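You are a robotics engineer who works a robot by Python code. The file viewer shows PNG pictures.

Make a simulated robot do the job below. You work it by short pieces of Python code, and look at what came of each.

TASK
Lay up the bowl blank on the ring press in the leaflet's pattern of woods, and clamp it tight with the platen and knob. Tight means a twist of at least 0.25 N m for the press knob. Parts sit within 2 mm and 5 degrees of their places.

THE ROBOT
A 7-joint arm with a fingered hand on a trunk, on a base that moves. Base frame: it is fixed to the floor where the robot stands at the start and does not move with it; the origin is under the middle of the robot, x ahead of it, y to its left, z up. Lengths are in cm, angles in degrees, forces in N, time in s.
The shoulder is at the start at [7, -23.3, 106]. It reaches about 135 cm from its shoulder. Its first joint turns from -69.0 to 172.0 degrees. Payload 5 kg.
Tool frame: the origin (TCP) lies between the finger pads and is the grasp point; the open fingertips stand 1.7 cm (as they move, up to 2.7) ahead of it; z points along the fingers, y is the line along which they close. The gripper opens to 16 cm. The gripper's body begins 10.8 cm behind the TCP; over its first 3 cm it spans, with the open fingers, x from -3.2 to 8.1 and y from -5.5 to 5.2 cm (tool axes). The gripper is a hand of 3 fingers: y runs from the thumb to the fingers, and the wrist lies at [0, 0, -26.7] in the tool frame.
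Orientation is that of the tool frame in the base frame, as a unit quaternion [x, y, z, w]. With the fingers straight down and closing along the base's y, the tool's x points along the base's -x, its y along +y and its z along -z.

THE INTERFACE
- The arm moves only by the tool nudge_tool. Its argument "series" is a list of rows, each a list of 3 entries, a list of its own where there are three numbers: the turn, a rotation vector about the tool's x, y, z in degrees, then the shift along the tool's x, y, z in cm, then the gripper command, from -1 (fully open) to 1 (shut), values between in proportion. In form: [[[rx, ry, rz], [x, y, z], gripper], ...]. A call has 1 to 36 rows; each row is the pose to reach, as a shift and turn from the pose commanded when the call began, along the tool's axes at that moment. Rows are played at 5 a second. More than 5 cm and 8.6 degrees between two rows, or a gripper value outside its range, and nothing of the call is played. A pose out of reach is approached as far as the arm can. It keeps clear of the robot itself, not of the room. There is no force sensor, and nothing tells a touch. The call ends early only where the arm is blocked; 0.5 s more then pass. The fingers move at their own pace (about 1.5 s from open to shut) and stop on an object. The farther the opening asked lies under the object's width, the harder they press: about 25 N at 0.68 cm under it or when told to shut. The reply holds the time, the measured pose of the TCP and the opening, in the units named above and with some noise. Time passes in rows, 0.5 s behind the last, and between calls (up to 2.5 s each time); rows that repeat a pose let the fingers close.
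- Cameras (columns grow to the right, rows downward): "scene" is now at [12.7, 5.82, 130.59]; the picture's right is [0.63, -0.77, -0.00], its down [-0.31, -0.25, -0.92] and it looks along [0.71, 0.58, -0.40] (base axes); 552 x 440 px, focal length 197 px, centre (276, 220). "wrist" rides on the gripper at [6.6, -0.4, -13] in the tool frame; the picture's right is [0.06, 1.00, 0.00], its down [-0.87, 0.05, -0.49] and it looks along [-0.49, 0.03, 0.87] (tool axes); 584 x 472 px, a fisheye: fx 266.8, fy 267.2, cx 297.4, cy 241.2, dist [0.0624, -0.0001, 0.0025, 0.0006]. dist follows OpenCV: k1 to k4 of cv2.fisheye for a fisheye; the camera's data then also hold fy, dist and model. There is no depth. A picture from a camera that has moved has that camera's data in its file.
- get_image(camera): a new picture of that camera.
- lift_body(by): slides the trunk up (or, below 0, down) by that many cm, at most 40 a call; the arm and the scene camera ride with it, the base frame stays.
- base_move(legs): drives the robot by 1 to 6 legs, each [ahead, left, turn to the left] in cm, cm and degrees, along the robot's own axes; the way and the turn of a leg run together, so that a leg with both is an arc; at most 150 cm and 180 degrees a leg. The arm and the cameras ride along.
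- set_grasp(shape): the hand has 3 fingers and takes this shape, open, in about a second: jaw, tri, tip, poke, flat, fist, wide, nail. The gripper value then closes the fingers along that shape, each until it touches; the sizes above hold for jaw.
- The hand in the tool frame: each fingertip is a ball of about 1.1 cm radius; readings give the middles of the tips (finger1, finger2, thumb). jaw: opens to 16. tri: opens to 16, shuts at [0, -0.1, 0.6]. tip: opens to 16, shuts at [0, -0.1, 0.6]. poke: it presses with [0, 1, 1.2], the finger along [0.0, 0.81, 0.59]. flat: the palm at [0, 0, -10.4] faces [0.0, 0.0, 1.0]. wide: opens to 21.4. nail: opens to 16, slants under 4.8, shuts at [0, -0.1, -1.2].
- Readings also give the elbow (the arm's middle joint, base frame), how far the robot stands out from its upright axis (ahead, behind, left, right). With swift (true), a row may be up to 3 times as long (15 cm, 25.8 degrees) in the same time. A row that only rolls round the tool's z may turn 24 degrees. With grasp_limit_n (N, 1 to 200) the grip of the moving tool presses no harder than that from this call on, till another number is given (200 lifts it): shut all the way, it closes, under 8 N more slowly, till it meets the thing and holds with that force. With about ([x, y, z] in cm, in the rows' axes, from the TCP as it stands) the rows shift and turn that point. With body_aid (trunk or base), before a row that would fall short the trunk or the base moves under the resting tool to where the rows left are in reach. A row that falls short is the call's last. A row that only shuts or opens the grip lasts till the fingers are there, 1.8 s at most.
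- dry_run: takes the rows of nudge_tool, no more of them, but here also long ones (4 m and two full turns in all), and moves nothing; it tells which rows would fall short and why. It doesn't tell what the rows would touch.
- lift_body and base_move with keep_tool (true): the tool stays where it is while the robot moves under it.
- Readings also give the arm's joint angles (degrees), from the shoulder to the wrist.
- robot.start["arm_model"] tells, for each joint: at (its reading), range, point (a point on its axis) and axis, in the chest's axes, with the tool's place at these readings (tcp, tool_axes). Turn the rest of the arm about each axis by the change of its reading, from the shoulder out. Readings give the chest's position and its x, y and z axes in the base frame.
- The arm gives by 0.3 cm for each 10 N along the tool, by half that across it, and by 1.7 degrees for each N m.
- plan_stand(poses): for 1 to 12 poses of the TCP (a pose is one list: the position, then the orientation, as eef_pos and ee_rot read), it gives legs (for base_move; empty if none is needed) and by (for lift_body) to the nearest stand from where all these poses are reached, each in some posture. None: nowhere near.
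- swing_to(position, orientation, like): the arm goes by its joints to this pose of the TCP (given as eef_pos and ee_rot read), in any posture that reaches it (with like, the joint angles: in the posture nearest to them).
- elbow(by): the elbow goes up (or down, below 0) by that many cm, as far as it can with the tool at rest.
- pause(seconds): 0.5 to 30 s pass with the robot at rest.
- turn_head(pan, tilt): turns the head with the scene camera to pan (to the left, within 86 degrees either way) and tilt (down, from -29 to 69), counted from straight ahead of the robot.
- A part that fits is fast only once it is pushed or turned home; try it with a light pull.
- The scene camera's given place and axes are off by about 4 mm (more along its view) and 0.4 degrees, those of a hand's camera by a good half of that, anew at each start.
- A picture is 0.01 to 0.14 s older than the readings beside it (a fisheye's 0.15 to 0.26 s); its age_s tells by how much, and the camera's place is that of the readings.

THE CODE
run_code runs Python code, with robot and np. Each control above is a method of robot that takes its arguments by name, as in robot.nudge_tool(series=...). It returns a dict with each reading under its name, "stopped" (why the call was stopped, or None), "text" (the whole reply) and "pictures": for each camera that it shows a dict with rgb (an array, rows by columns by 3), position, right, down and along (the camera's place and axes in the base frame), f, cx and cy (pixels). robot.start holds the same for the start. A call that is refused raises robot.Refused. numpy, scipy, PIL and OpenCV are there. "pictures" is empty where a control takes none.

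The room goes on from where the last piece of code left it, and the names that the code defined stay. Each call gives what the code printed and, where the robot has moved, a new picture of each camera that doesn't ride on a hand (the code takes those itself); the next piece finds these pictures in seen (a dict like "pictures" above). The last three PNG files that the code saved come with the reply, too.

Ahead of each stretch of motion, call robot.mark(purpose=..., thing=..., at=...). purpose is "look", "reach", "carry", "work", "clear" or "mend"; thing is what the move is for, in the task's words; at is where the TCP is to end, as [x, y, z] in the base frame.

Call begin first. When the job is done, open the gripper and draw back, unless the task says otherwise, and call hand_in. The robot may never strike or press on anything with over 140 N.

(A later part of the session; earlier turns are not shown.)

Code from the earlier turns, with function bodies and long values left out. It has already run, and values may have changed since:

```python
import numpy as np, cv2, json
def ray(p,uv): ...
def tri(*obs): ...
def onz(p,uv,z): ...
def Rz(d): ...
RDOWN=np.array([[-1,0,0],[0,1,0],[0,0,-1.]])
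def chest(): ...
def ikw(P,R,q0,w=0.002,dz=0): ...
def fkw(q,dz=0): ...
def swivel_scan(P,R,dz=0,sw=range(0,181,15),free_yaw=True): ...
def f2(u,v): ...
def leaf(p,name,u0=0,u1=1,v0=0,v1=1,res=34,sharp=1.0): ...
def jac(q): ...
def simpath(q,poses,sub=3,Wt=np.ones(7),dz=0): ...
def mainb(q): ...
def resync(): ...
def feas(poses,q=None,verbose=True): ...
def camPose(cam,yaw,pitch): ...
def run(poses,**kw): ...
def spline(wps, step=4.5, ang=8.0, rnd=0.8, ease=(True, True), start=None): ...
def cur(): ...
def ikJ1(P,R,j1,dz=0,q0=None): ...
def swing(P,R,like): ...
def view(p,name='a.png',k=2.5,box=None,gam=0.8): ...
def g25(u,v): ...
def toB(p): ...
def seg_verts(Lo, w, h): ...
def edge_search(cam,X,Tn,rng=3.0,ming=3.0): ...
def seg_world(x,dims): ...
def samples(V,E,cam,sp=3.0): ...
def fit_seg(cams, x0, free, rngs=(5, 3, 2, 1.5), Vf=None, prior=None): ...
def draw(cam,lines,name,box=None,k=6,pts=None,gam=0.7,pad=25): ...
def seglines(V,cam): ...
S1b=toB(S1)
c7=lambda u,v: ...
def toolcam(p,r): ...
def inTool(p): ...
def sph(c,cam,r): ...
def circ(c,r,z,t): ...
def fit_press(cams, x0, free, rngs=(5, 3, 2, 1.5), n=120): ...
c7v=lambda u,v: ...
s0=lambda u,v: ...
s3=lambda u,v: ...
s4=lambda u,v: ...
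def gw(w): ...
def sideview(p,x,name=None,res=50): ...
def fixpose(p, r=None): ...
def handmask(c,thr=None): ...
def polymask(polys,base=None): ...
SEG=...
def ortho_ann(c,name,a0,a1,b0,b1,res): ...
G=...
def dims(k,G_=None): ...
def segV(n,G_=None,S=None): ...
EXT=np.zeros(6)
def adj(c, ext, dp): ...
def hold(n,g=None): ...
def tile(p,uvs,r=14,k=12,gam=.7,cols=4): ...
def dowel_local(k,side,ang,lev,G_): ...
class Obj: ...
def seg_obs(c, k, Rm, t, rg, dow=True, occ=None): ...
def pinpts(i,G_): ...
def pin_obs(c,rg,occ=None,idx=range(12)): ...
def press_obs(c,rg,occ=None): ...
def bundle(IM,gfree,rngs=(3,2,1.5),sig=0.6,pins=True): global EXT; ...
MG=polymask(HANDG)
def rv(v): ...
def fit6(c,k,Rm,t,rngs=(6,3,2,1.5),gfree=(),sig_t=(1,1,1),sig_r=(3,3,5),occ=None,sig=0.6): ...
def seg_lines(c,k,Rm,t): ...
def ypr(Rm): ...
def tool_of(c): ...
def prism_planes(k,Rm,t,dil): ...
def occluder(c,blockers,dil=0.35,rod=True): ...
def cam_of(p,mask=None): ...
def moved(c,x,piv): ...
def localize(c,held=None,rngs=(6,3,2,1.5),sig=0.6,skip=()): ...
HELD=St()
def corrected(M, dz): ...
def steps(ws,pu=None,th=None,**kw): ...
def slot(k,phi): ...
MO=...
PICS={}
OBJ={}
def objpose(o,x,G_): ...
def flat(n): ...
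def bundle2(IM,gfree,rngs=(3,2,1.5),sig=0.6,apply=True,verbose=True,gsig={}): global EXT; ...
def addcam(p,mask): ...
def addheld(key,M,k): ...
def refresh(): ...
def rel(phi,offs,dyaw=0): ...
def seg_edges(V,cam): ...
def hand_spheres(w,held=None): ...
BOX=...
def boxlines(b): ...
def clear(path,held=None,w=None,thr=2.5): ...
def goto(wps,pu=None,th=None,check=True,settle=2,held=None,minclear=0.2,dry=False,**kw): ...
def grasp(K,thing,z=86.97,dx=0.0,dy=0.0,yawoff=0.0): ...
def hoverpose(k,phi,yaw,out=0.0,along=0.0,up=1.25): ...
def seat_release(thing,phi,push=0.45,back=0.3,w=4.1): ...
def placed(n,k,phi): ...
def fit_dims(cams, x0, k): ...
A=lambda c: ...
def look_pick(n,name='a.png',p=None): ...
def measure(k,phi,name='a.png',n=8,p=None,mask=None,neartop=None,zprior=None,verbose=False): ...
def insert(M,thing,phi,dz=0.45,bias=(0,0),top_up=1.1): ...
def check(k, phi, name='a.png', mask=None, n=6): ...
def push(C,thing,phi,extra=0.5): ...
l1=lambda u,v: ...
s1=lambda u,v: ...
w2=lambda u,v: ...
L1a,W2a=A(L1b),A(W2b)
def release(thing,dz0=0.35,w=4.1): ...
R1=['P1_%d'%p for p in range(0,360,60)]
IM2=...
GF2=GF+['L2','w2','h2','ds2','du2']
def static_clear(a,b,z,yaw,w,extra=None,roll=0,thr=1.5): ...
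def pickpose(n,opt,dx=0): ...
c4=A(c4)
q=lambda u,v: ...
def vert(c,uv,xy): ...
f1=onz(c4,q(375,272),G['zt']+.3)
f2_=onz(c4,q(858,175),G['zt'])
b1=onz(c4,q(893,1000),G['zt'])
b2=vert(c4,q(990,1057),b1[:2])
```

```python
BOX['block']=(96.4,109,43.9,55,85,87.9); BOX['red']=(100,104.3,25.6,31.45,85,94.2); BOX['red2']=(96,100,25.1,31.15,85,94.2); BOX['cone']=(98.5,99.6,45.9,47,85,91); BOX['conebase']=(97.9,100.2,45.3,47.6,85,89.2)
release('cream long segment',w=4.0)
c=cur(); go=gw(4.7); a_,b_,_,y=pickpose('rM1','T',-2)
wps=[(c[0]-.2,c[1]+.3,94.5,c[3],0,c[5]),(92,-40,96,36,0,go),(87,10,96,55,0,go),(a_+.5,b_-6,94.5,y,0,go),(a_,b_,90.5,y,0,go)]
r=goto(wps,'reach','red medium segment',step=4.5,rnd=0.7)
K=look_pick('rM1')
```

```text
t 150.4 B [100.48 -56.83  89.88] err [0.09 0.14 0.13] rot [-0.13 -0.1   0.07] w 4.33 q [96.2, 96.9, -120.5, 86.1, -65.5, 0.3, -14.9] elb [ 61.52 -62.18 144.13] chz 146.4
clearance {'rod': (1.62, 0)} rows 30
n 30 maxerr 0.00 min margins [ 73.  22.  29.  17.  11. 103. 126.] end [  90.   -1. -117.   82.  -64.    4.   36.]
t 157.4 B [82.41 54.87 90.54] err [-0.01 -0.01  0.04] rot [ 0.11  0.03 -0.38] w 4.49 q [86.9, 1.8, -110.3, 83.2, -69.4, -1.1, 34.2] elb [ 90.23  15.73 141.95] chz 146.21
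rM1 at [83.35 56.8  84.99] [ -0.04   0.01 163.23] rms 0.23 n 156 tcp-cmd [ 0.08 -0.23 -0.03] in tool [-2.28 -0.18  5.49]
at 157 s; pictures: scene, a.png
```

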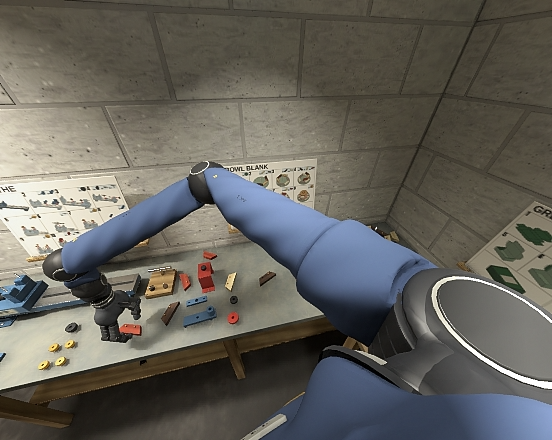

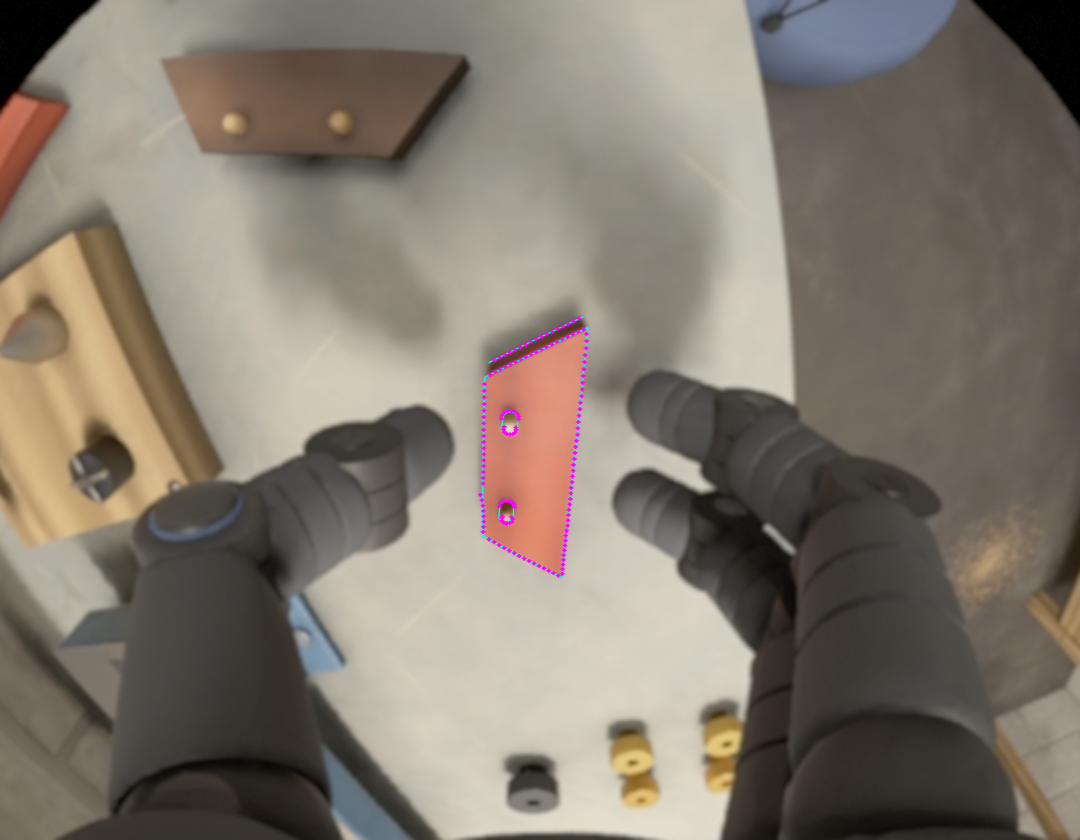

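```python
grasp(K,'red medium segment',z=86.9,dx=-2.05,dy=0.0); HELD.t[1:]=[-0.03,1.78]
c=cur(); h=hoverpose(2,210,120,out=0.15,along=0.05,up=1.25); print(np.array(h))
wps=[(c[0],c[1]-1,94.5,c[3],0,1),(87,10,96,88,0,1),(90,-45,96,112,0,1),(h[0]-4,h[1]-1.5,96,h[3],0,1),(h[0]-.3,h[1]-.2,95,h[3],0,1),h]
r=goto(wps,'carry','red medium segment',step=4.5,rnd=0.7,settle=3,held=2)
M=measure(2,210,zprior=1.78)
```

```text
clearance {} rows 5
t 159.8 B [82.73 55.01 87.01] err [ 0.04 -0.06  0.11] rot [ 0.11  0.03 -0.05] w 2.63 q [85.1, 0.9, -112.2, 80.6, -67.1, -1.6, 32.3] elb [ 89.83  16.6  140.25] chz 145.95
width 2.63 [[1.59, 2.44, 0.74], [-1.54, 2.44, 0.65], [-0.01, -2.38, 0.34]]
[101.15 -68.97  92.95 119.81   0.     1.  ]
clearance {'rod': (0.77, 32)} rows 36
n 36 maxerr 0.00 min margins [ 63.  24.  18.  16.   7. 103.  53.] end [  82.   96. -107.   70.  -66.    9. -119.]
t 167.9 B [101.11 -69.01  92.89] err [-0.04 -0.03 -0.06] rot [ 0.    0.   -0.26] w 2.61 q [96.6, 98.0, -117.1, 71.7, -69.8, 5.2, -119.2] elb [ 60.58 -62.64 143.52] chz 146.06
   neartop False [-2.11 -0.05  1.7 ] [0.42 1.37] rms 0.265 n 138
   neartop True [-2.11 -0.05  1.7 ] [0.42 1.37] rms 0.265 n 138
held [-2.11 -0.05  1.7 ] False | cam [ 0.03 -0.14 -0.08 -0.2  -0.03 -0.1 ] rms 0.27 n 494 | tcp-cmd [-0.01 -0.19 -0.12] tcp over seat 2.99
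  off slot (out,along,up) [0.3  0.07 1.28] tilt/yaw [ 0.61  1.3  -0.88]
at 168 s; pictures: scene, a.png
```

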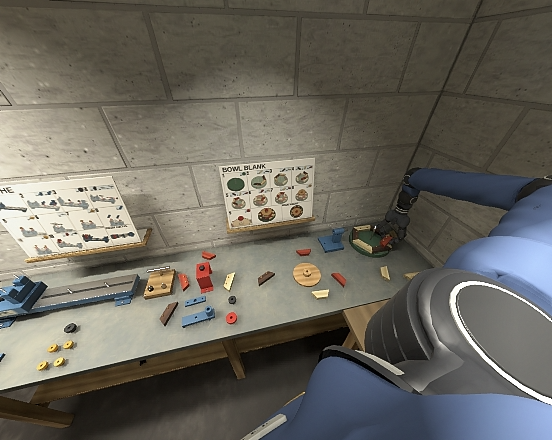

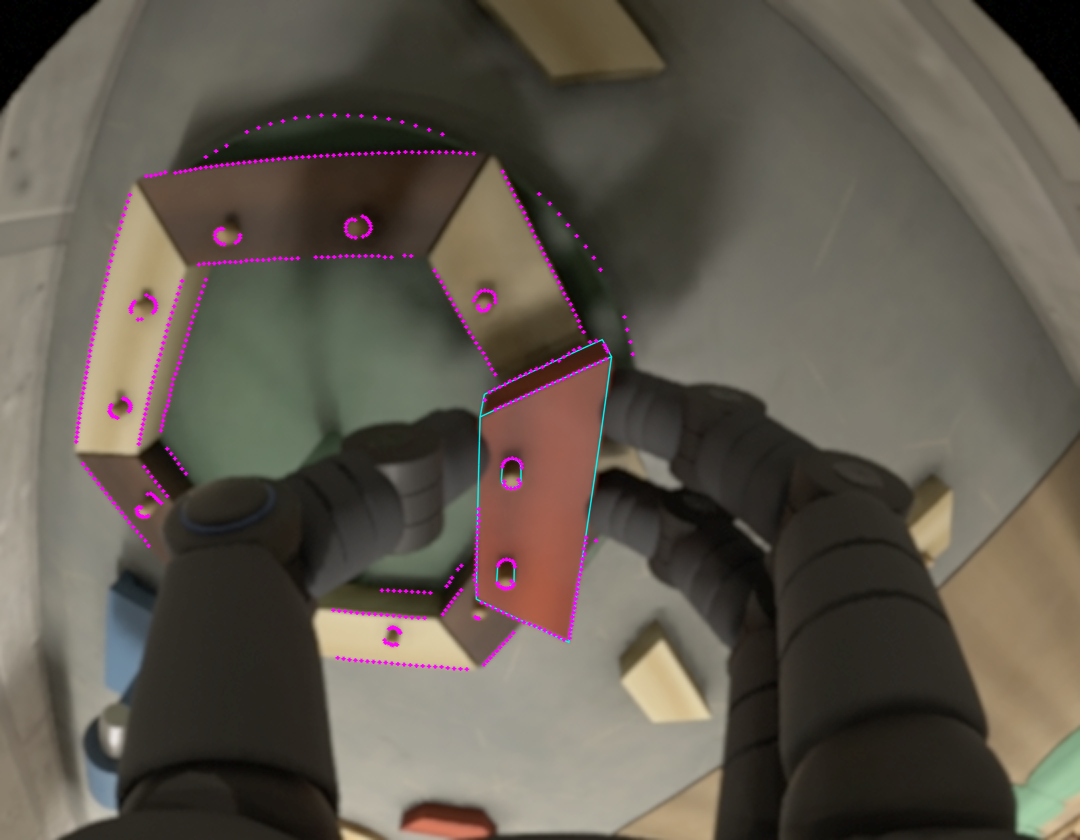

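```python
r=insert(M,'red medium segment',210,bias=(0.0,0.0),top_up=1.15); C=check(2,210)
```

```text
t 169.8 B [101.34 -68.7   92.1 ] err [-0.06  0.05 -0.02] rot [ 0.01  0.16 -0.22] w 2.61 q [95.8, 97.2, -117.9, 71.4, -68.5, 5.9, -119.6] elb [ 61.1  -62.27 143.99] chz 146.06
cam [ 0.16  0.11  0.   -0.05 -0.12  0.05] rms 0.28 | tcp-cmd [ 0.06 -0.12 -0.02] | rigid [-0.1  -0.03  0.56] | refit [-0.1  -0.02  0.59] [ 0.47  1.74 -0.23] rms 0.26
at 170 s; pictures: scene, a.png
```

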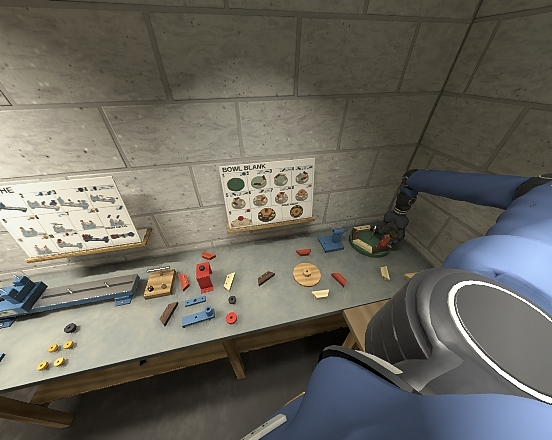

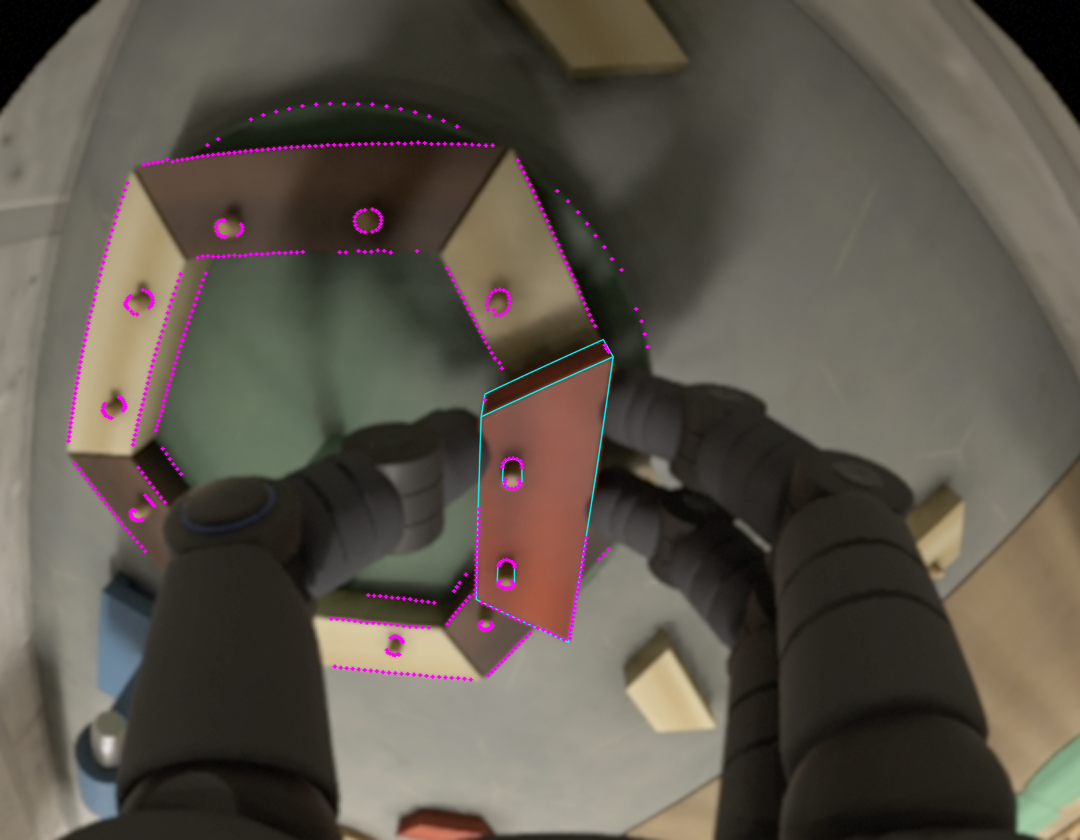

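```python
def push(C,thing,phi,extra=0.45,lat=(0,0)):
    d=C['o'][2]+extra
    return steps(rel(phi,[(lat[0],lat[1],-d*t) for t in (0.3,0.65,1,1,1,1)]),'work',thing)
r=push(C,'red medium segment',210,lat=(-0.04,0)); C=check(2,210)
```

```text
t 171.1 B [101.39 -68.78  91.65] err [-0.05 -0.05  0.54] rot [-0.06  0.25 -0.22] w 2.67 q [95.0, 96.5, -118.6, 70.6, -67.4, 6.7, -119.4] elb [ 61.88 -61.82 143.98] chz 146.1
cam [ 0.05  0.02 -0.03 -0.18 -0.05 -0.02] rms 0.29 | tcp-cmd [ 0.1  -0.17  0.45] | rigid [-0.14  0.03  0.01] | refit [-0.14  0.04  0.13] [-0.01  1.27 -0.02] rms 0.22
at 171 s; pictures: scene, a.png
```

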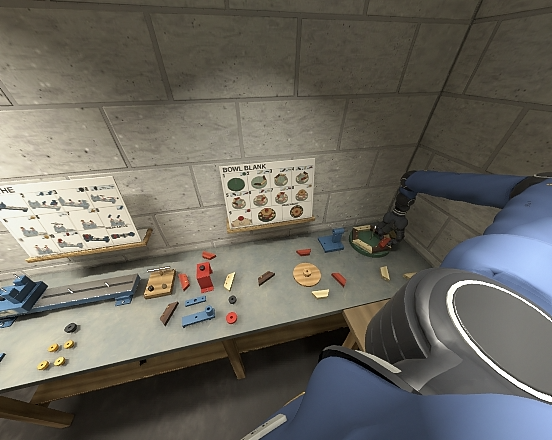

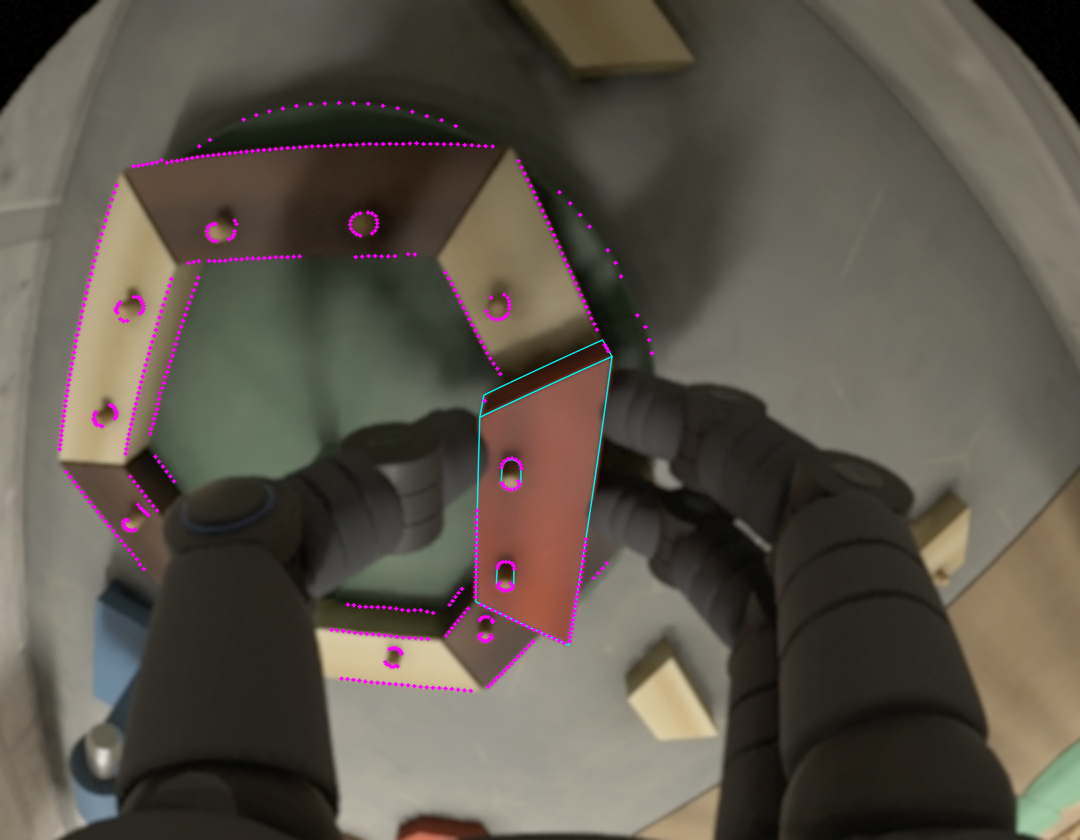

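```python
G['ap2']=7.1; placed('rM1',2,210); cR210=addcam(C['p'],MG)
release('red medium segment',dz0=0.5,w=4.2)
c=cur(); a_,b_,_,y=pickpose('cM3','F',0)
wps=[(c[0]-.15,c[1]-.15,95.5,c[3],0,c[5]),(94,-71,96,110,0,go),(a_+2,b_,94,y+2,0,go),(a_,b_,90.5,y,0,go)]
r=goto(wps,'reach','cream medium segment',step=4.2,rnd=0.7)
K=look_pick('cM3')
```

```text
t 172.7 B [101.41 -68.85  91.65] err [-0.03 -0.12  0.04] rot [ 0.01  0.16 -0.22] w 4.26 q [95.0, 96.9, -118.2, 71.1, -67.7, 6.4, -119.4] elb [ 61.65 -62.12 144.15] chz 145.97
clearance {'rod': (0.34, 0)} rows 10
n 10 maxerr 0.00 min margins [ 75.  30.  31.  53.  11. 109.  52.] end [  88.  117. -114.   91.  -65.    0.  -86.]
t 175.7 B [ 80.42 -71.51  90.6 ] err [ 0.06 -0.03  0.1 ] rot [ 0.04 -0.11 -0.06] w 4.66 q [89.5, 118.0, -113.1, 91.4, -66.3, -0.6, -86.8] elb [ 41.17 -66.37 144.37] chz 145.43
cM3 at [ 80.33 -71.43  85.16] [ 0.04 -0.01 -4.33] rms 0.30 n 134 tcp-cmd [-0.05 -0.1  -0.03] in tool [-0.14 -0.02  5.31]
at 176 s; pictures: scene, a.png
```

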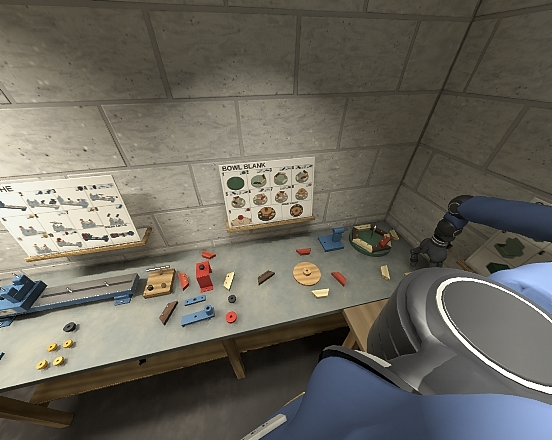

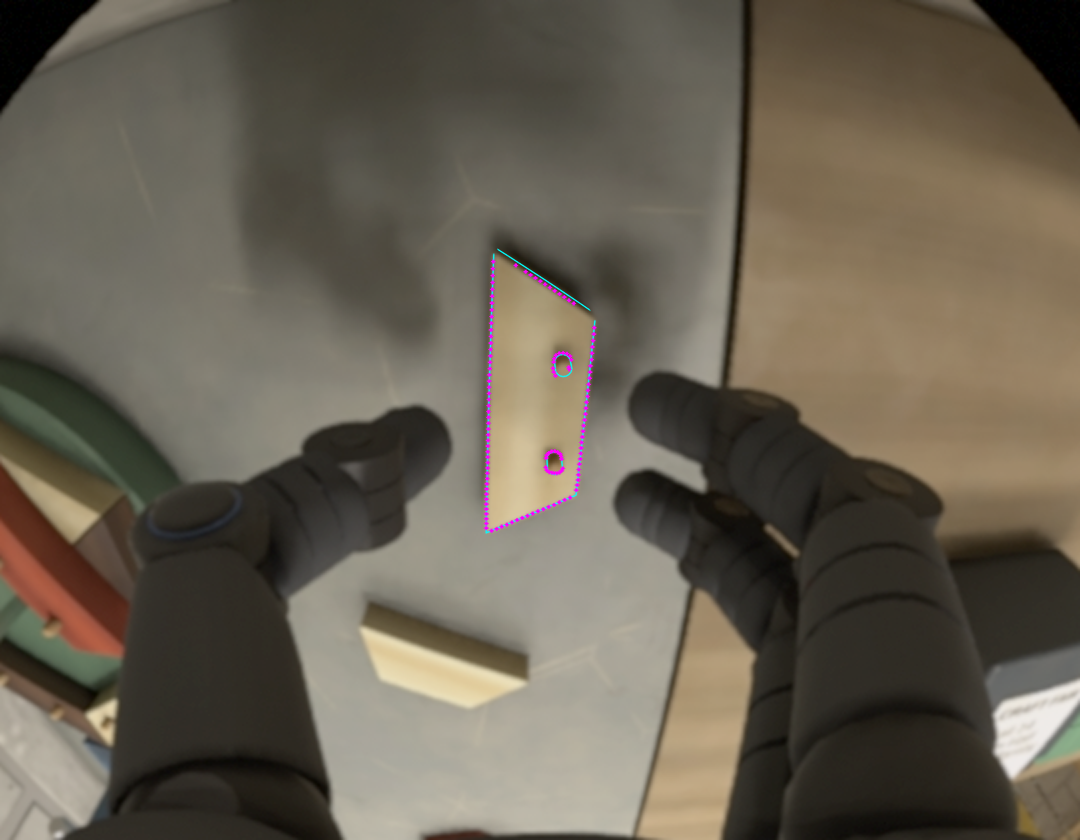

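```python
grasp(K,'cream medium segment',z=86.95,dx=0.05,dy=0.0); HELD.t[1:]=[0.0,1.76]
c=cur(); h=hoverpose(2,270,0,out=0.55,along=0.2,up=1.25); print(np.array(h))
wps=[(c[0]+.5,c[1],93.5,c[3]-8,0,1),(95,-73.5,96,35,0,1),(h[0]-1.5,h[1]-1.8,96,h[3]+4,0,1),(h[0],h[1]-.3,95,h[3],0,1),h]
r=goto(wps,'carry','cream medium segment',step=4.2,rnd=0.7,settle=3,held=2)
M=measure(2,270,zprior=1.76)
```

```text
clearance {} rows 5
t 178.5 B [ 80.46 -71.22  86.93] err [ 0.07  0.06 -0.02] rot [ 0.04 -0.11 -0.11] w 2.82 q [90.8, 116.6, -118.2, 90.0, -62.3, -0.6, -86.7] elb [ 42.52 -66.02 143.52] chz 145.38
width 2.82 [[1.46, 2.54, 0.62], [-1.52, 2.35, 0.6], [0.09, -2.4, 0.41]]
[106.74 -71.13  92.93  -0.19   0.     1.  ]
clearance {'rod': (0.66, 16)} rows 17
n 17 maxerr 0.00 min margins [ 80.  30.  31.  53.  12. 103.  88.] end [  80.   90. -105.   59.  -68.   12.   -3.]
t 182.7 B [106.83 -71.22  92.97] err [ 0.08 -0.09  0.04] rot [-0.24  0.34 -0.1 ] w 2.77 q [83.9, 90.3, -108.2, 59.5, -68.7, 11.5, -2.8] elb [ 67.19 -59.12 144.03] chz 145.51
   neartop False [0.07 0.07 1.61] [0.31 0.37] rms 0.218 n 121
   neartop True [0.27 0.08 1.41] [1.16 0.22] rms 0.332 n 117
held [0.07 0.07 1.61] False | cam [ 0.29  0.11  0.03 -0.01 -0.12  0.23] rms 0.34 n 456 | tcp-cmd [ 0.23 -0.01 -0.04] tcp over seat 3.05
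  off slot (out,along,up) [0.47 0.31 1.44] tilt/yaw [ 0.43  0.36 -0.01]
at 183 s; pictures: scene, a.png
```

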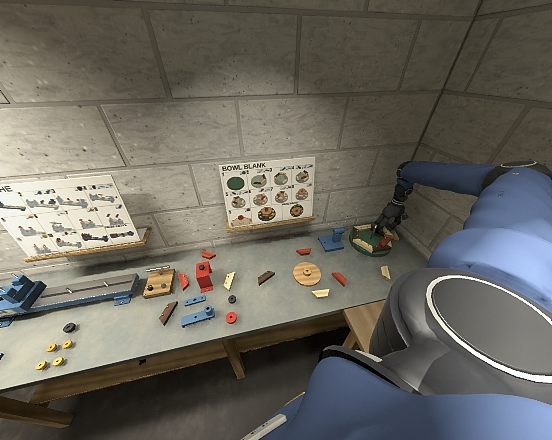

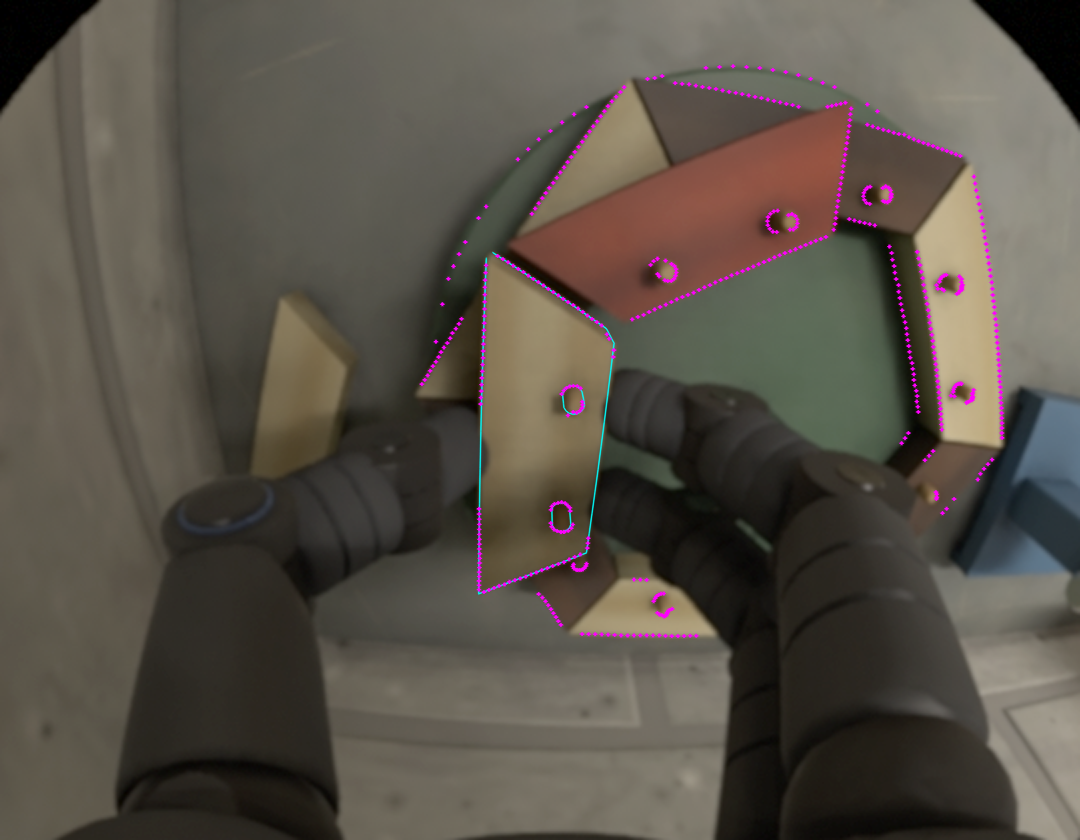

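```python
cH270=addcam(M['p'],MG); addheld('h270',M,2); cH270['dp']=np.array([.25,.08,0,0,0,0.])
OBJ['P2_210']['sig']=np.array([.03,.03,.2,2,2,.3])
IM3=IM2[:1]+IM2[2:3]+IM2[4:13]+[(cR210,['press','P2_210']+R1),(cH270,['press','P2_210','h270','cS3x'][:3]+R1),(addcam(PICS['rM1'][-1],MO),[flat('rM1'),flat('dM2')])]
SEG['rM1']=[83.35,56.8,163.2,2]; flat('rM1')
bundle2(IM3,GF2+['ap2'],rngs=(4,3,2,1.5)); refresh()
Rb,tb=objpose(OBJ['h270'],OBJ['h270']['x'],G); Rs,ts=slot(2,270); print('BA',Rs.T@(tb-ts),ypr(Rs.T@Rb))
M=measure(2,270,p=M['p'],zprior=1.72)
```

```text
rms 0.249 {'zt': '85.18±0.19', 'h1': '1.68±0.01', 'h3': '1.66±0.02', 'w1': '3.02±0.01', 'w3': '3.21±0.01', 'L1': '11.44±0.03', 'L3': '8.37±0.02', 'pa': '106.61±0.03', 'pb': '-63.55±0.03', 'pz': '87.84±0.19', 'pR': '11.50±0.02', 'pr': '9.04±0.02', 'pth': '14.83±0.12', 'ph': '0.90±0.02', 'ds1': '2.12±0.01', 'du1': '-0.60±0.00', 'dh': '0.85±0.01', 'dr': '0.26±0.00', 'ap1': '8.52±0.02', 'seat': '0.29±0.02', 'L2': '10.09±0.03', 'w2': '3.23±0.01', 'h2': '1.68±0.01', 'ds2': '1.74±0.01', 'du2': '-0.70±0.01', 'ap2': '7.10±0.04'}
ext [-0.1  -0.03 -0.01 -0.   -0.02 -0.11] [0.03 0.03 0.19 0.04 0.06 0.1 ]
[[-0.04 -0.05 -0.07  0.08  0.08  0.08]
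 [-0.01 -0.04 -0.12  0.08  0.2   0.07]
 [ 0.01 -0.03  0.07  0.25  0.13 -0.04]
 [ 0.05  0.02 -0.14 -0.02  0.08 -0.08]
 [-0.09 -0.05 -0.18  0.04  0.11 -0.09]
 [ 0.04 -0.03 -0.03  0.12  0.06 -0.06]
 [-0.1   0.07 -0.01 -0.15 -0.18  0.03]
 [-0.04  0.06  0.1  -0.08  0.11  0.04]
 [ 0.01 -0.05  0.15 -0.01 -0.01  0.03]
 [-0.01  0.05  0.05 -0.15  0.19  0.03]
 [ 0.    0.    0.11 -0.08  0.09 -0.  ]
 [ 0.   -0.04 -0.06 -0.09 -0.04 -0.05]
 [ 0.19  0.1  -0.05  0.01 -0.13  0.08]
 [-0.   -0.    0.19  0.07  0.01 -0.  ]]
P1_0 [-0.04 -0.    0.01  0.01 -0.16 -0.02] [0.01 0.01 0.01 0.12 0.16 0.07]
P1_120 [ 0.03 -0.02  0.01 -0.09 -0.09 -0.02] [0.02 0.01 0.01 0.15 0.16 0.11]
P1_180 [-0.   -0.03 -0.02  0.08  0.05 -0.09] [0.01 0.01 0.01 0.09 0.12 0.06]
P1_240 [ 0.01 -0.   -0.01  0.12 -0.07 -0.02] [0.01 0.01 0.01 0.09 0.13 0.06]
P1_300 [-0.02 -0.01 -0.   -0.03  0.12 -0.01] [0.01 0.01 0.01 0.12 0.15 0.09]
P1_60 [ 0.02  0.01  0.01 -0.03  0.2  -0.01] [0.02 0.01 0.01 0.12 0.16 0.09]
P2_210 [-0.    0.02  0.14 -0.04  1.05 -0.07] [0.03 0.02 0.03 0.22 0.36 0.1 ]
h0 [ 0.16 -0.03  0.11  0.7   0.32  0.12] [0.04 0.04 0.19 0.33 0.76 0.14]
h270 [-0.   -0.02 -0.08 -0.03  0.42 -0.08] [0.05 0.04 0.19 0.45 0.92 0.17]
BA [0.43 0.3  1.39] [ 0.4   0.78 -0.12]
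   neartop False [0.03 0.05 1.62] [0.1  0.24] rms 0.208 n 120
   neartop True [0.23 0.07 1.4 ] [0.79 0.17] rms 0.319 n 120
held [0.03 0.05 1.62] False | cam [ 0.25  0.08 -0.   -0.09 -0.07  0.2 ] rms 0.33 n 458 | tcp-cmd [ 0.19 -0.04 -0.07] tcp over seat 3.05
  off slot (out,along,up) [0.48 0.32 1.43] tilt/yaw [ 0.17  0.15 -0.03]
at 183 s; pictures: a.png
```

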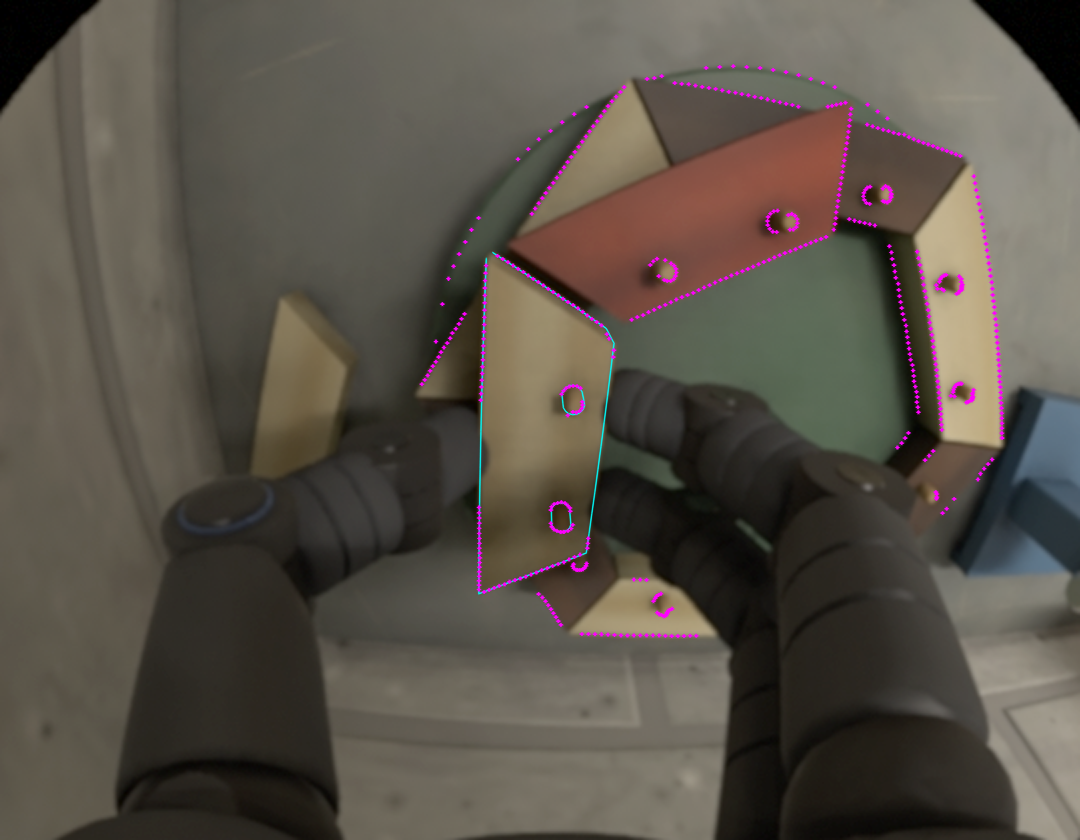

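```python
import inspect
print(G)
print(cur())
print(M if not isinstance(M,dict) else {k:(v if np.size(v)<20 else '...') for k,v in M.items() if not isinstance(v,dict)})
```

```text
{'zt': np.float64(85.1813015709656), 'h1': np.float64(1.6832732862207445), 'h2': np.float64(1.6823900239395815), 'h3': np.float64(1.6643411193701463), 'w1': np.float64(3.018981293784632), 'w2': np.float64(3.2260144092784286), 'w3': np.float64(3.2091385940733357), 'L1': np.float64(11.43697411489972), 'L2': np.float64(10.091782394966836), 'L3': np.float64(8.374638923099383), 'pa': np.float64(106.60527878016087), 'pb': np.float64(-63.55267184425644), 'pz': np.float64(87.8406050594658), 'pR': np.float64(11.499746466810217), 'bias': np.float64(-0.05637168611162063), 'pr': np.float64(9.036085047445658), 'pth': np.float64(14.829947361021468), 'ph': np.float64(0.8962216660259716), 'ds1': np.float64(2.1181190169415074), 'du1': np.float64(-0.5983947256475377), 'ds2': np.float64(1.7416290509574055), 'du2': np.float64(-0.704254749596788), 'dh': np.float64(0.8466066487987699), 'dr': np.float64(0.2646219961424514), 'ap1': np.float64(8.518115272318255), 'ap2': np.float64(7.098755723440421), 'ap3': 5.77, 'seat': np.float64(0.2852734948673951)}
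[np.float64(106.74277364997722), np.float64(-71.12982517472491), np.float64(92.93439849963126), np.float64(-0.19305306763252406), np.float64(0.0), 1.0]
{'R': array([[-0.,  1., -0.],
       [-1., -0., -0.],
       [-0.,  0.,  1.]]), 't': array([106.9 , -71.13,  91.24]), 'd': array([ 0.32, -0.48,  1.43]), 'e': array([ 0.17,  0.15, -0.03]), 'Pt': array([106.93, -71.17,  92.86]), 'Rt': array([[-1.  ,  0.  , -0.  ],
       [ 0.  ,  1.  , -0.01],
       [ 0.  , -0.01, -1.  ]]), 'nt': False, 'o': array([0.48, 0.32, 1.43])}
at 183 s; pictures: none, as the robot has not moved
```

```python
insert(M,'cream medium segment',270,bias=(0.03,0.03),top_up=1.2,dz=0.5)
C=check(2,270)
```

```text
t 184.6 B [106.52 -70.72  92.13] err [ 0.07 -0.04  0.13] rot [-0.28  0.23 -0.08] w 2.69 q [83.0, 90.4, -108.5, 60.6, -67.3, 11.7, -1.7] elb [ 67.37 -59.1  144.03] chz 145.51
cam [ 0.26 -0.03 -0.01 -0.04  0.39  0.65] rms 0.32 | tcp-cmd [ 0.24 -0.12  0.04] | rigid [0.1  0.07 0.61] | refit [0.12 0.07 0.64] [-0.01  0.43  0.54] rms 0.20
at 185 s; pictures: scene, a.png
```

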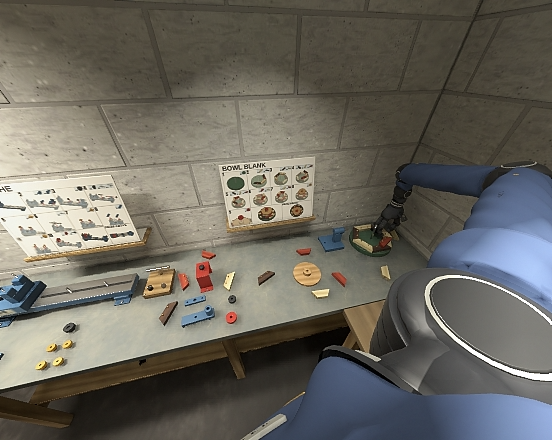

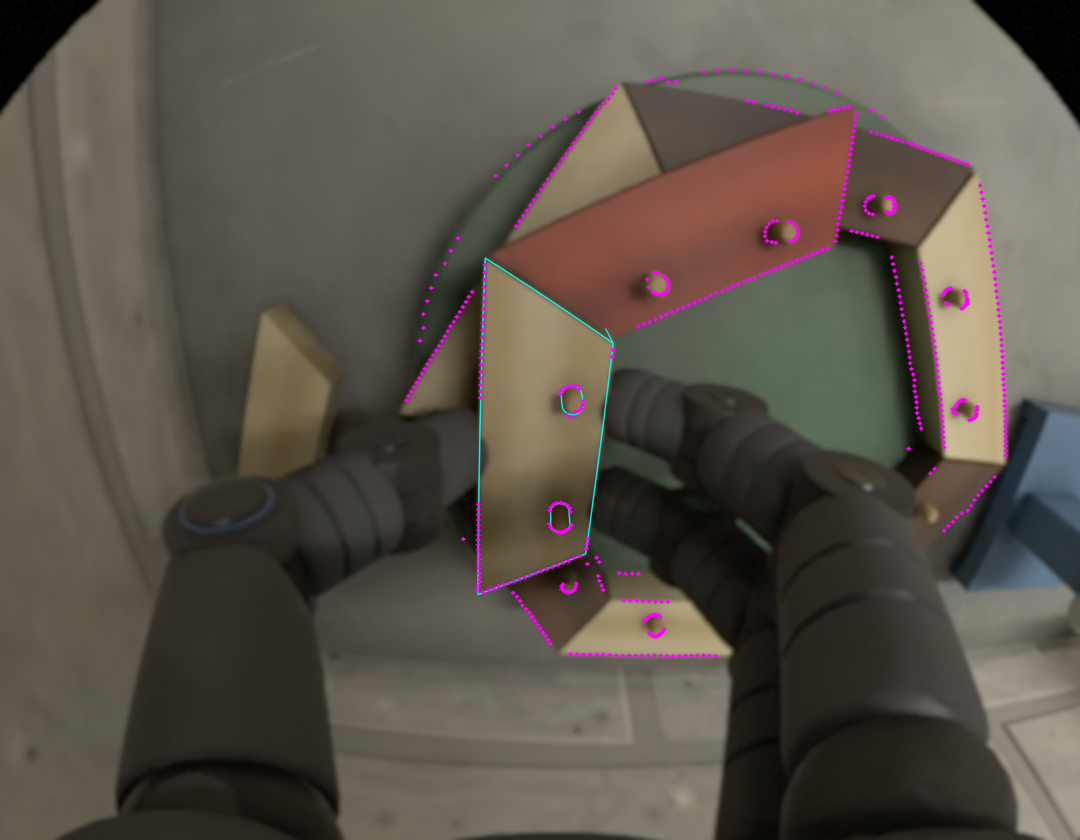

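```python
push(C,'cream medium segment',270,extra=0.4,lat=(0.02,0.02))
C=check(2,270)
```

```text
t 185.9 B [106.56 -70.73  91.67] err [ 0.08 -0.03  0.68] rot [-0.25 -0.03 -0.08] w 2.75 q [82.0, 90.0, -108.9, 60.1, -66.1, 12.6, -1.4] elb [ 67.53 -59.12 143.81] chz 145.64
cam [ 0.17 -0.06 -0.1   0.02  0.29  0.63] rms 0.32 | tcp-cmd [ 0.19 -0.12  0.55] | rigid [0.12 0.05 0.12] | refit [0.15 0.06 0.2 ] [0.18 0.6  0.54] rms 0.18
at 186 s; pictures: scene, a.png
```

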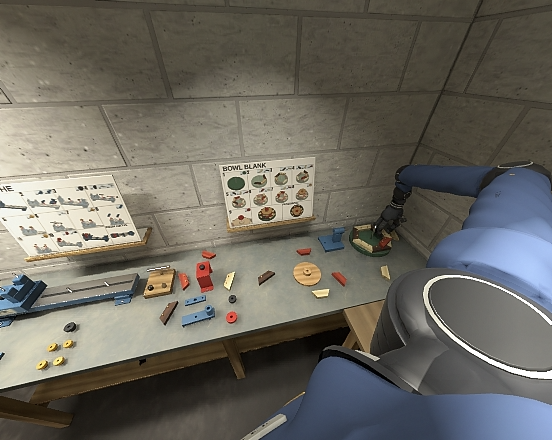

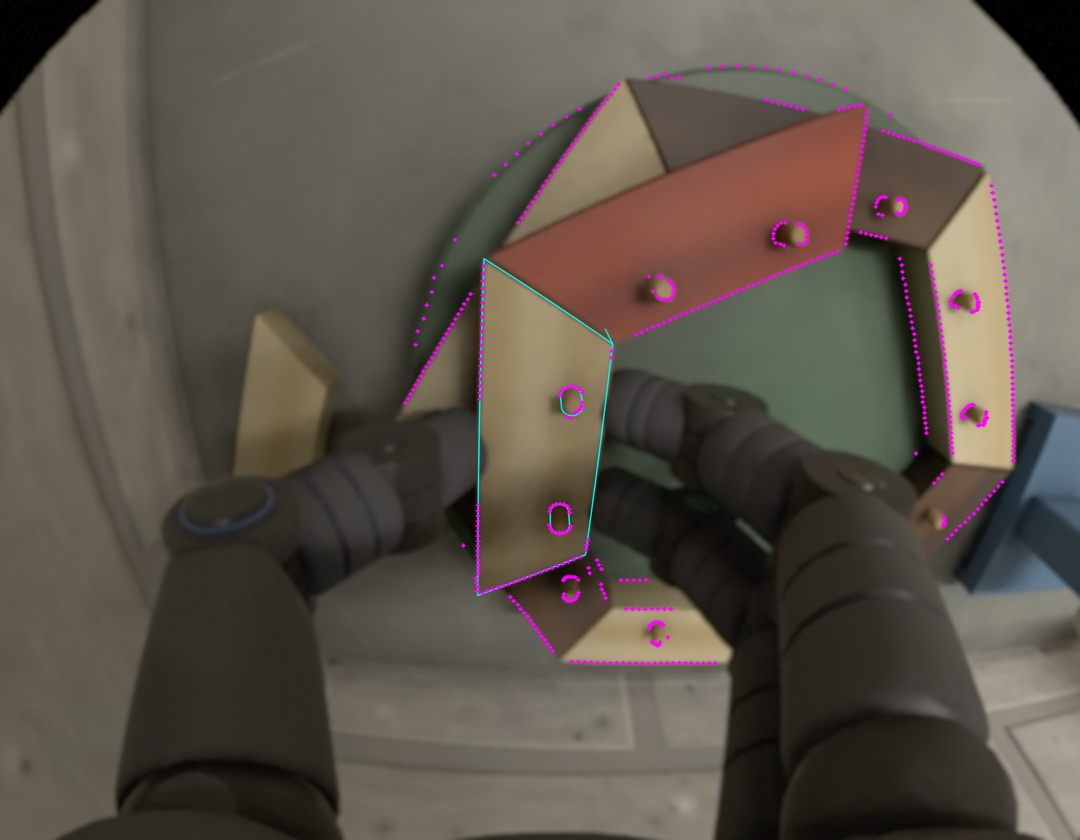

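```python
G['gap']=0.13
def objpose(o,x,G_):
    if 'slot' in o:
        k=o['k']; ph=o['slot']+G_['pth']-15; z=G_['pz']+G_['seat']+sum(G_['h%d'%j]+G_['gap'] for j in range(1,k))
        R0=Rz(ph); t0=np.array([G_['pa'],G_['pb'],z])+R0[:,0]*G_['ap%d'%k]
    elif o.get('flat'): R0=o['R']; t0=np.r_[o['t'][:2],G_['zt']]
    else: R0,t0=o['R'],o['t']
    return R0@rv(x[3:]),t0+R0@x[:3]
def slot(k,phi):
    ph=phi+G['pth']-15; z=G['pz']+G['seat']+sum(G['h%d'%j]+G['gap'] for j in range(1,k))
    return Rz(ph),np.array([G['pa']+G['ap%d'%k]*np.cos(np.radians(ph)),G['pb']+G['ap%d'%k]*np.sin(np.radians(ph)),z])
placed('cM3',2,270)
OBJ['P2_210']['x'][:]=0; OBJ['P2_210']['sig']=np.array([.03,.03,.02,.2,.2,.2])
OBJ['P2_270']['sig']=np.array([.05,.05,.05,.5,.5,.5])
G['ap2']=7.18
IM3.append((addcam(C['p'],MG),['press','P2_210','P2_270']+R1))
Gs=dict(G); EXTs=EXT.copy()
bundle2(IM3,GF2+['ap2','gap'])
```

```text
rms 0.257 {'zt': '85.18±0.19', 'h1': '1.68±0.01', 'h3': '1.66±0.01', 'w1': '3.02±0.01', 'w3': '3.21±0.01', 'L1': '11.43±0.03', 'L3': '8.37±0.02', 'pa': '106.59±0.03', 'pb': '-63.55±0.03', 'pz': '87.84±0.19', 'pR': '11.49±0.02', 'pr': '9.03±0.02', 'pth': '14.82±0.12', 'ph': '0.90±0.02', 'ds1': '2.12±0.01', 'du1': '-0.60±0.00', 'dh': '0.84±0.01', 'dr': '0.27±0.00', 'ap1': '8.51±0.02', 'seat': '0.28±0.02', 'L2': '10.11±0.02', 'w2': '3.23±0.01', 'h2': '1.68±0.01', 'ds2': '1.74±0.01', 'du2': '-0.70±0.01', 'ap2': '7.16±0.03', 'gap': '0.13±0.03'}
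ext [-0.11 -0.04  0.    0.04 -0.   -0.13] [0.03 0.03 0.19 0.04 0.06 0.1 ]
[[-0.04 -0.05 -0.07  0.07  0.06  0.06]
 [-0.   -0.02 -0.11  0.06  0.2   0.04]
 [-0.   -0.01  0.07  0.24  0.11 -0.09]
 [ 0.04  0.03 -0.13 -0.02  0.07 -0.09]
 [-0.1  -0.06 -0.18  0.05  0.13 -0.11]
 [ 0.02 -0.03 -0.03  0.13  0.04 -0.1 ]
 [-0.09  0.09 -0.01 -0.16 -0.17 -0.01]
 [-0.04  0.06  0.1  -0.07  0.1   0.05]
 [ 0.02 -0.06  0.16 -0.    0.    0.03]
 [-0.02  0.06  0.06 -0.14  0.18  0.03]
 [ 0.    0.    0.12 -0.07  0.1  -0.  ]
 [-0.03 -0.04 -0.05 -0.11 -0.09 -0.07]
 [ 0.11  0.13 -0.04 -0.03 -0.24 -0.11]
 [-0.   -0.    0.21  0.09 -0.   -0.  ]
 [ 0.16 -0.09 -0.08  0.05  0.21  0.41]]
P1_0 [-0.04 -0.01  0.01 -0.04 -0.16  0.01] [0.01 0.01 0.01 0.12 0.15 0.07]
P1_120 [ 0.03 -0.03  0.   -0.09 -0.21  0.  ] [0.02 0.01 0.01 0.14 0.14 0.11]
P1_180 [-0.   -0.03 -0.02  0.01  0.06 -0.04] [0.01 0.01 0.01 0.08 0.11 0.06]
P1_240 [ 0.01 -0.   -0.    0.1  -0.07 -0.08] [0.01 0.01 0.01 0.09 0.13 0.06]
P1_300 [-0.02 -0.01  0.   -0.02  0.14  0.02] [0.01 0.01 0.01 0.12 0.15 0.09]
P1_60 [ 0.02  0.01  0.01 -0.04  0.18  0.  ] [0.02 0.01 0.01 0.12 0.16 0.09]
P2_210 [-0.02  0.   -0.01 -0.07  0.06 -0.1 ] [0.03 0.01 0.02 0.14 0.17 0.08]
P2_270 [0.07 0.03 0.04 0.12 0.35 0.35] [0.03 0.03 0.04 0.31 0.44 0.11]
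h0 [ 0.17 -0.03  0.1   0.67  0.37  0.11] [0.04 0.04 0.19 0.33 0.76 0.14]
h270 [ 0.01 -0.06 -0.08 -0.08  0.22 -0.24] [0.04 0.04 0.19 0.45 0.91 0.16]
at 186 s; pictures: none, as the robot has not moved
```

```python
refresh()
c0=IM3[-1][0]; c=adj(c0,EXT,c0['dp'])
L=[]
for n in ['P2_210','P2_270']+R1:
    L+=seg_lines(c,OBJ[n]['k'],*objpose(OBJ[n],OBJ[n]['x'],G))
draw(c,L,'a.png',box=(200,20,540,260),k=4)
```

```text
at 186 s; pictures: a.png
```

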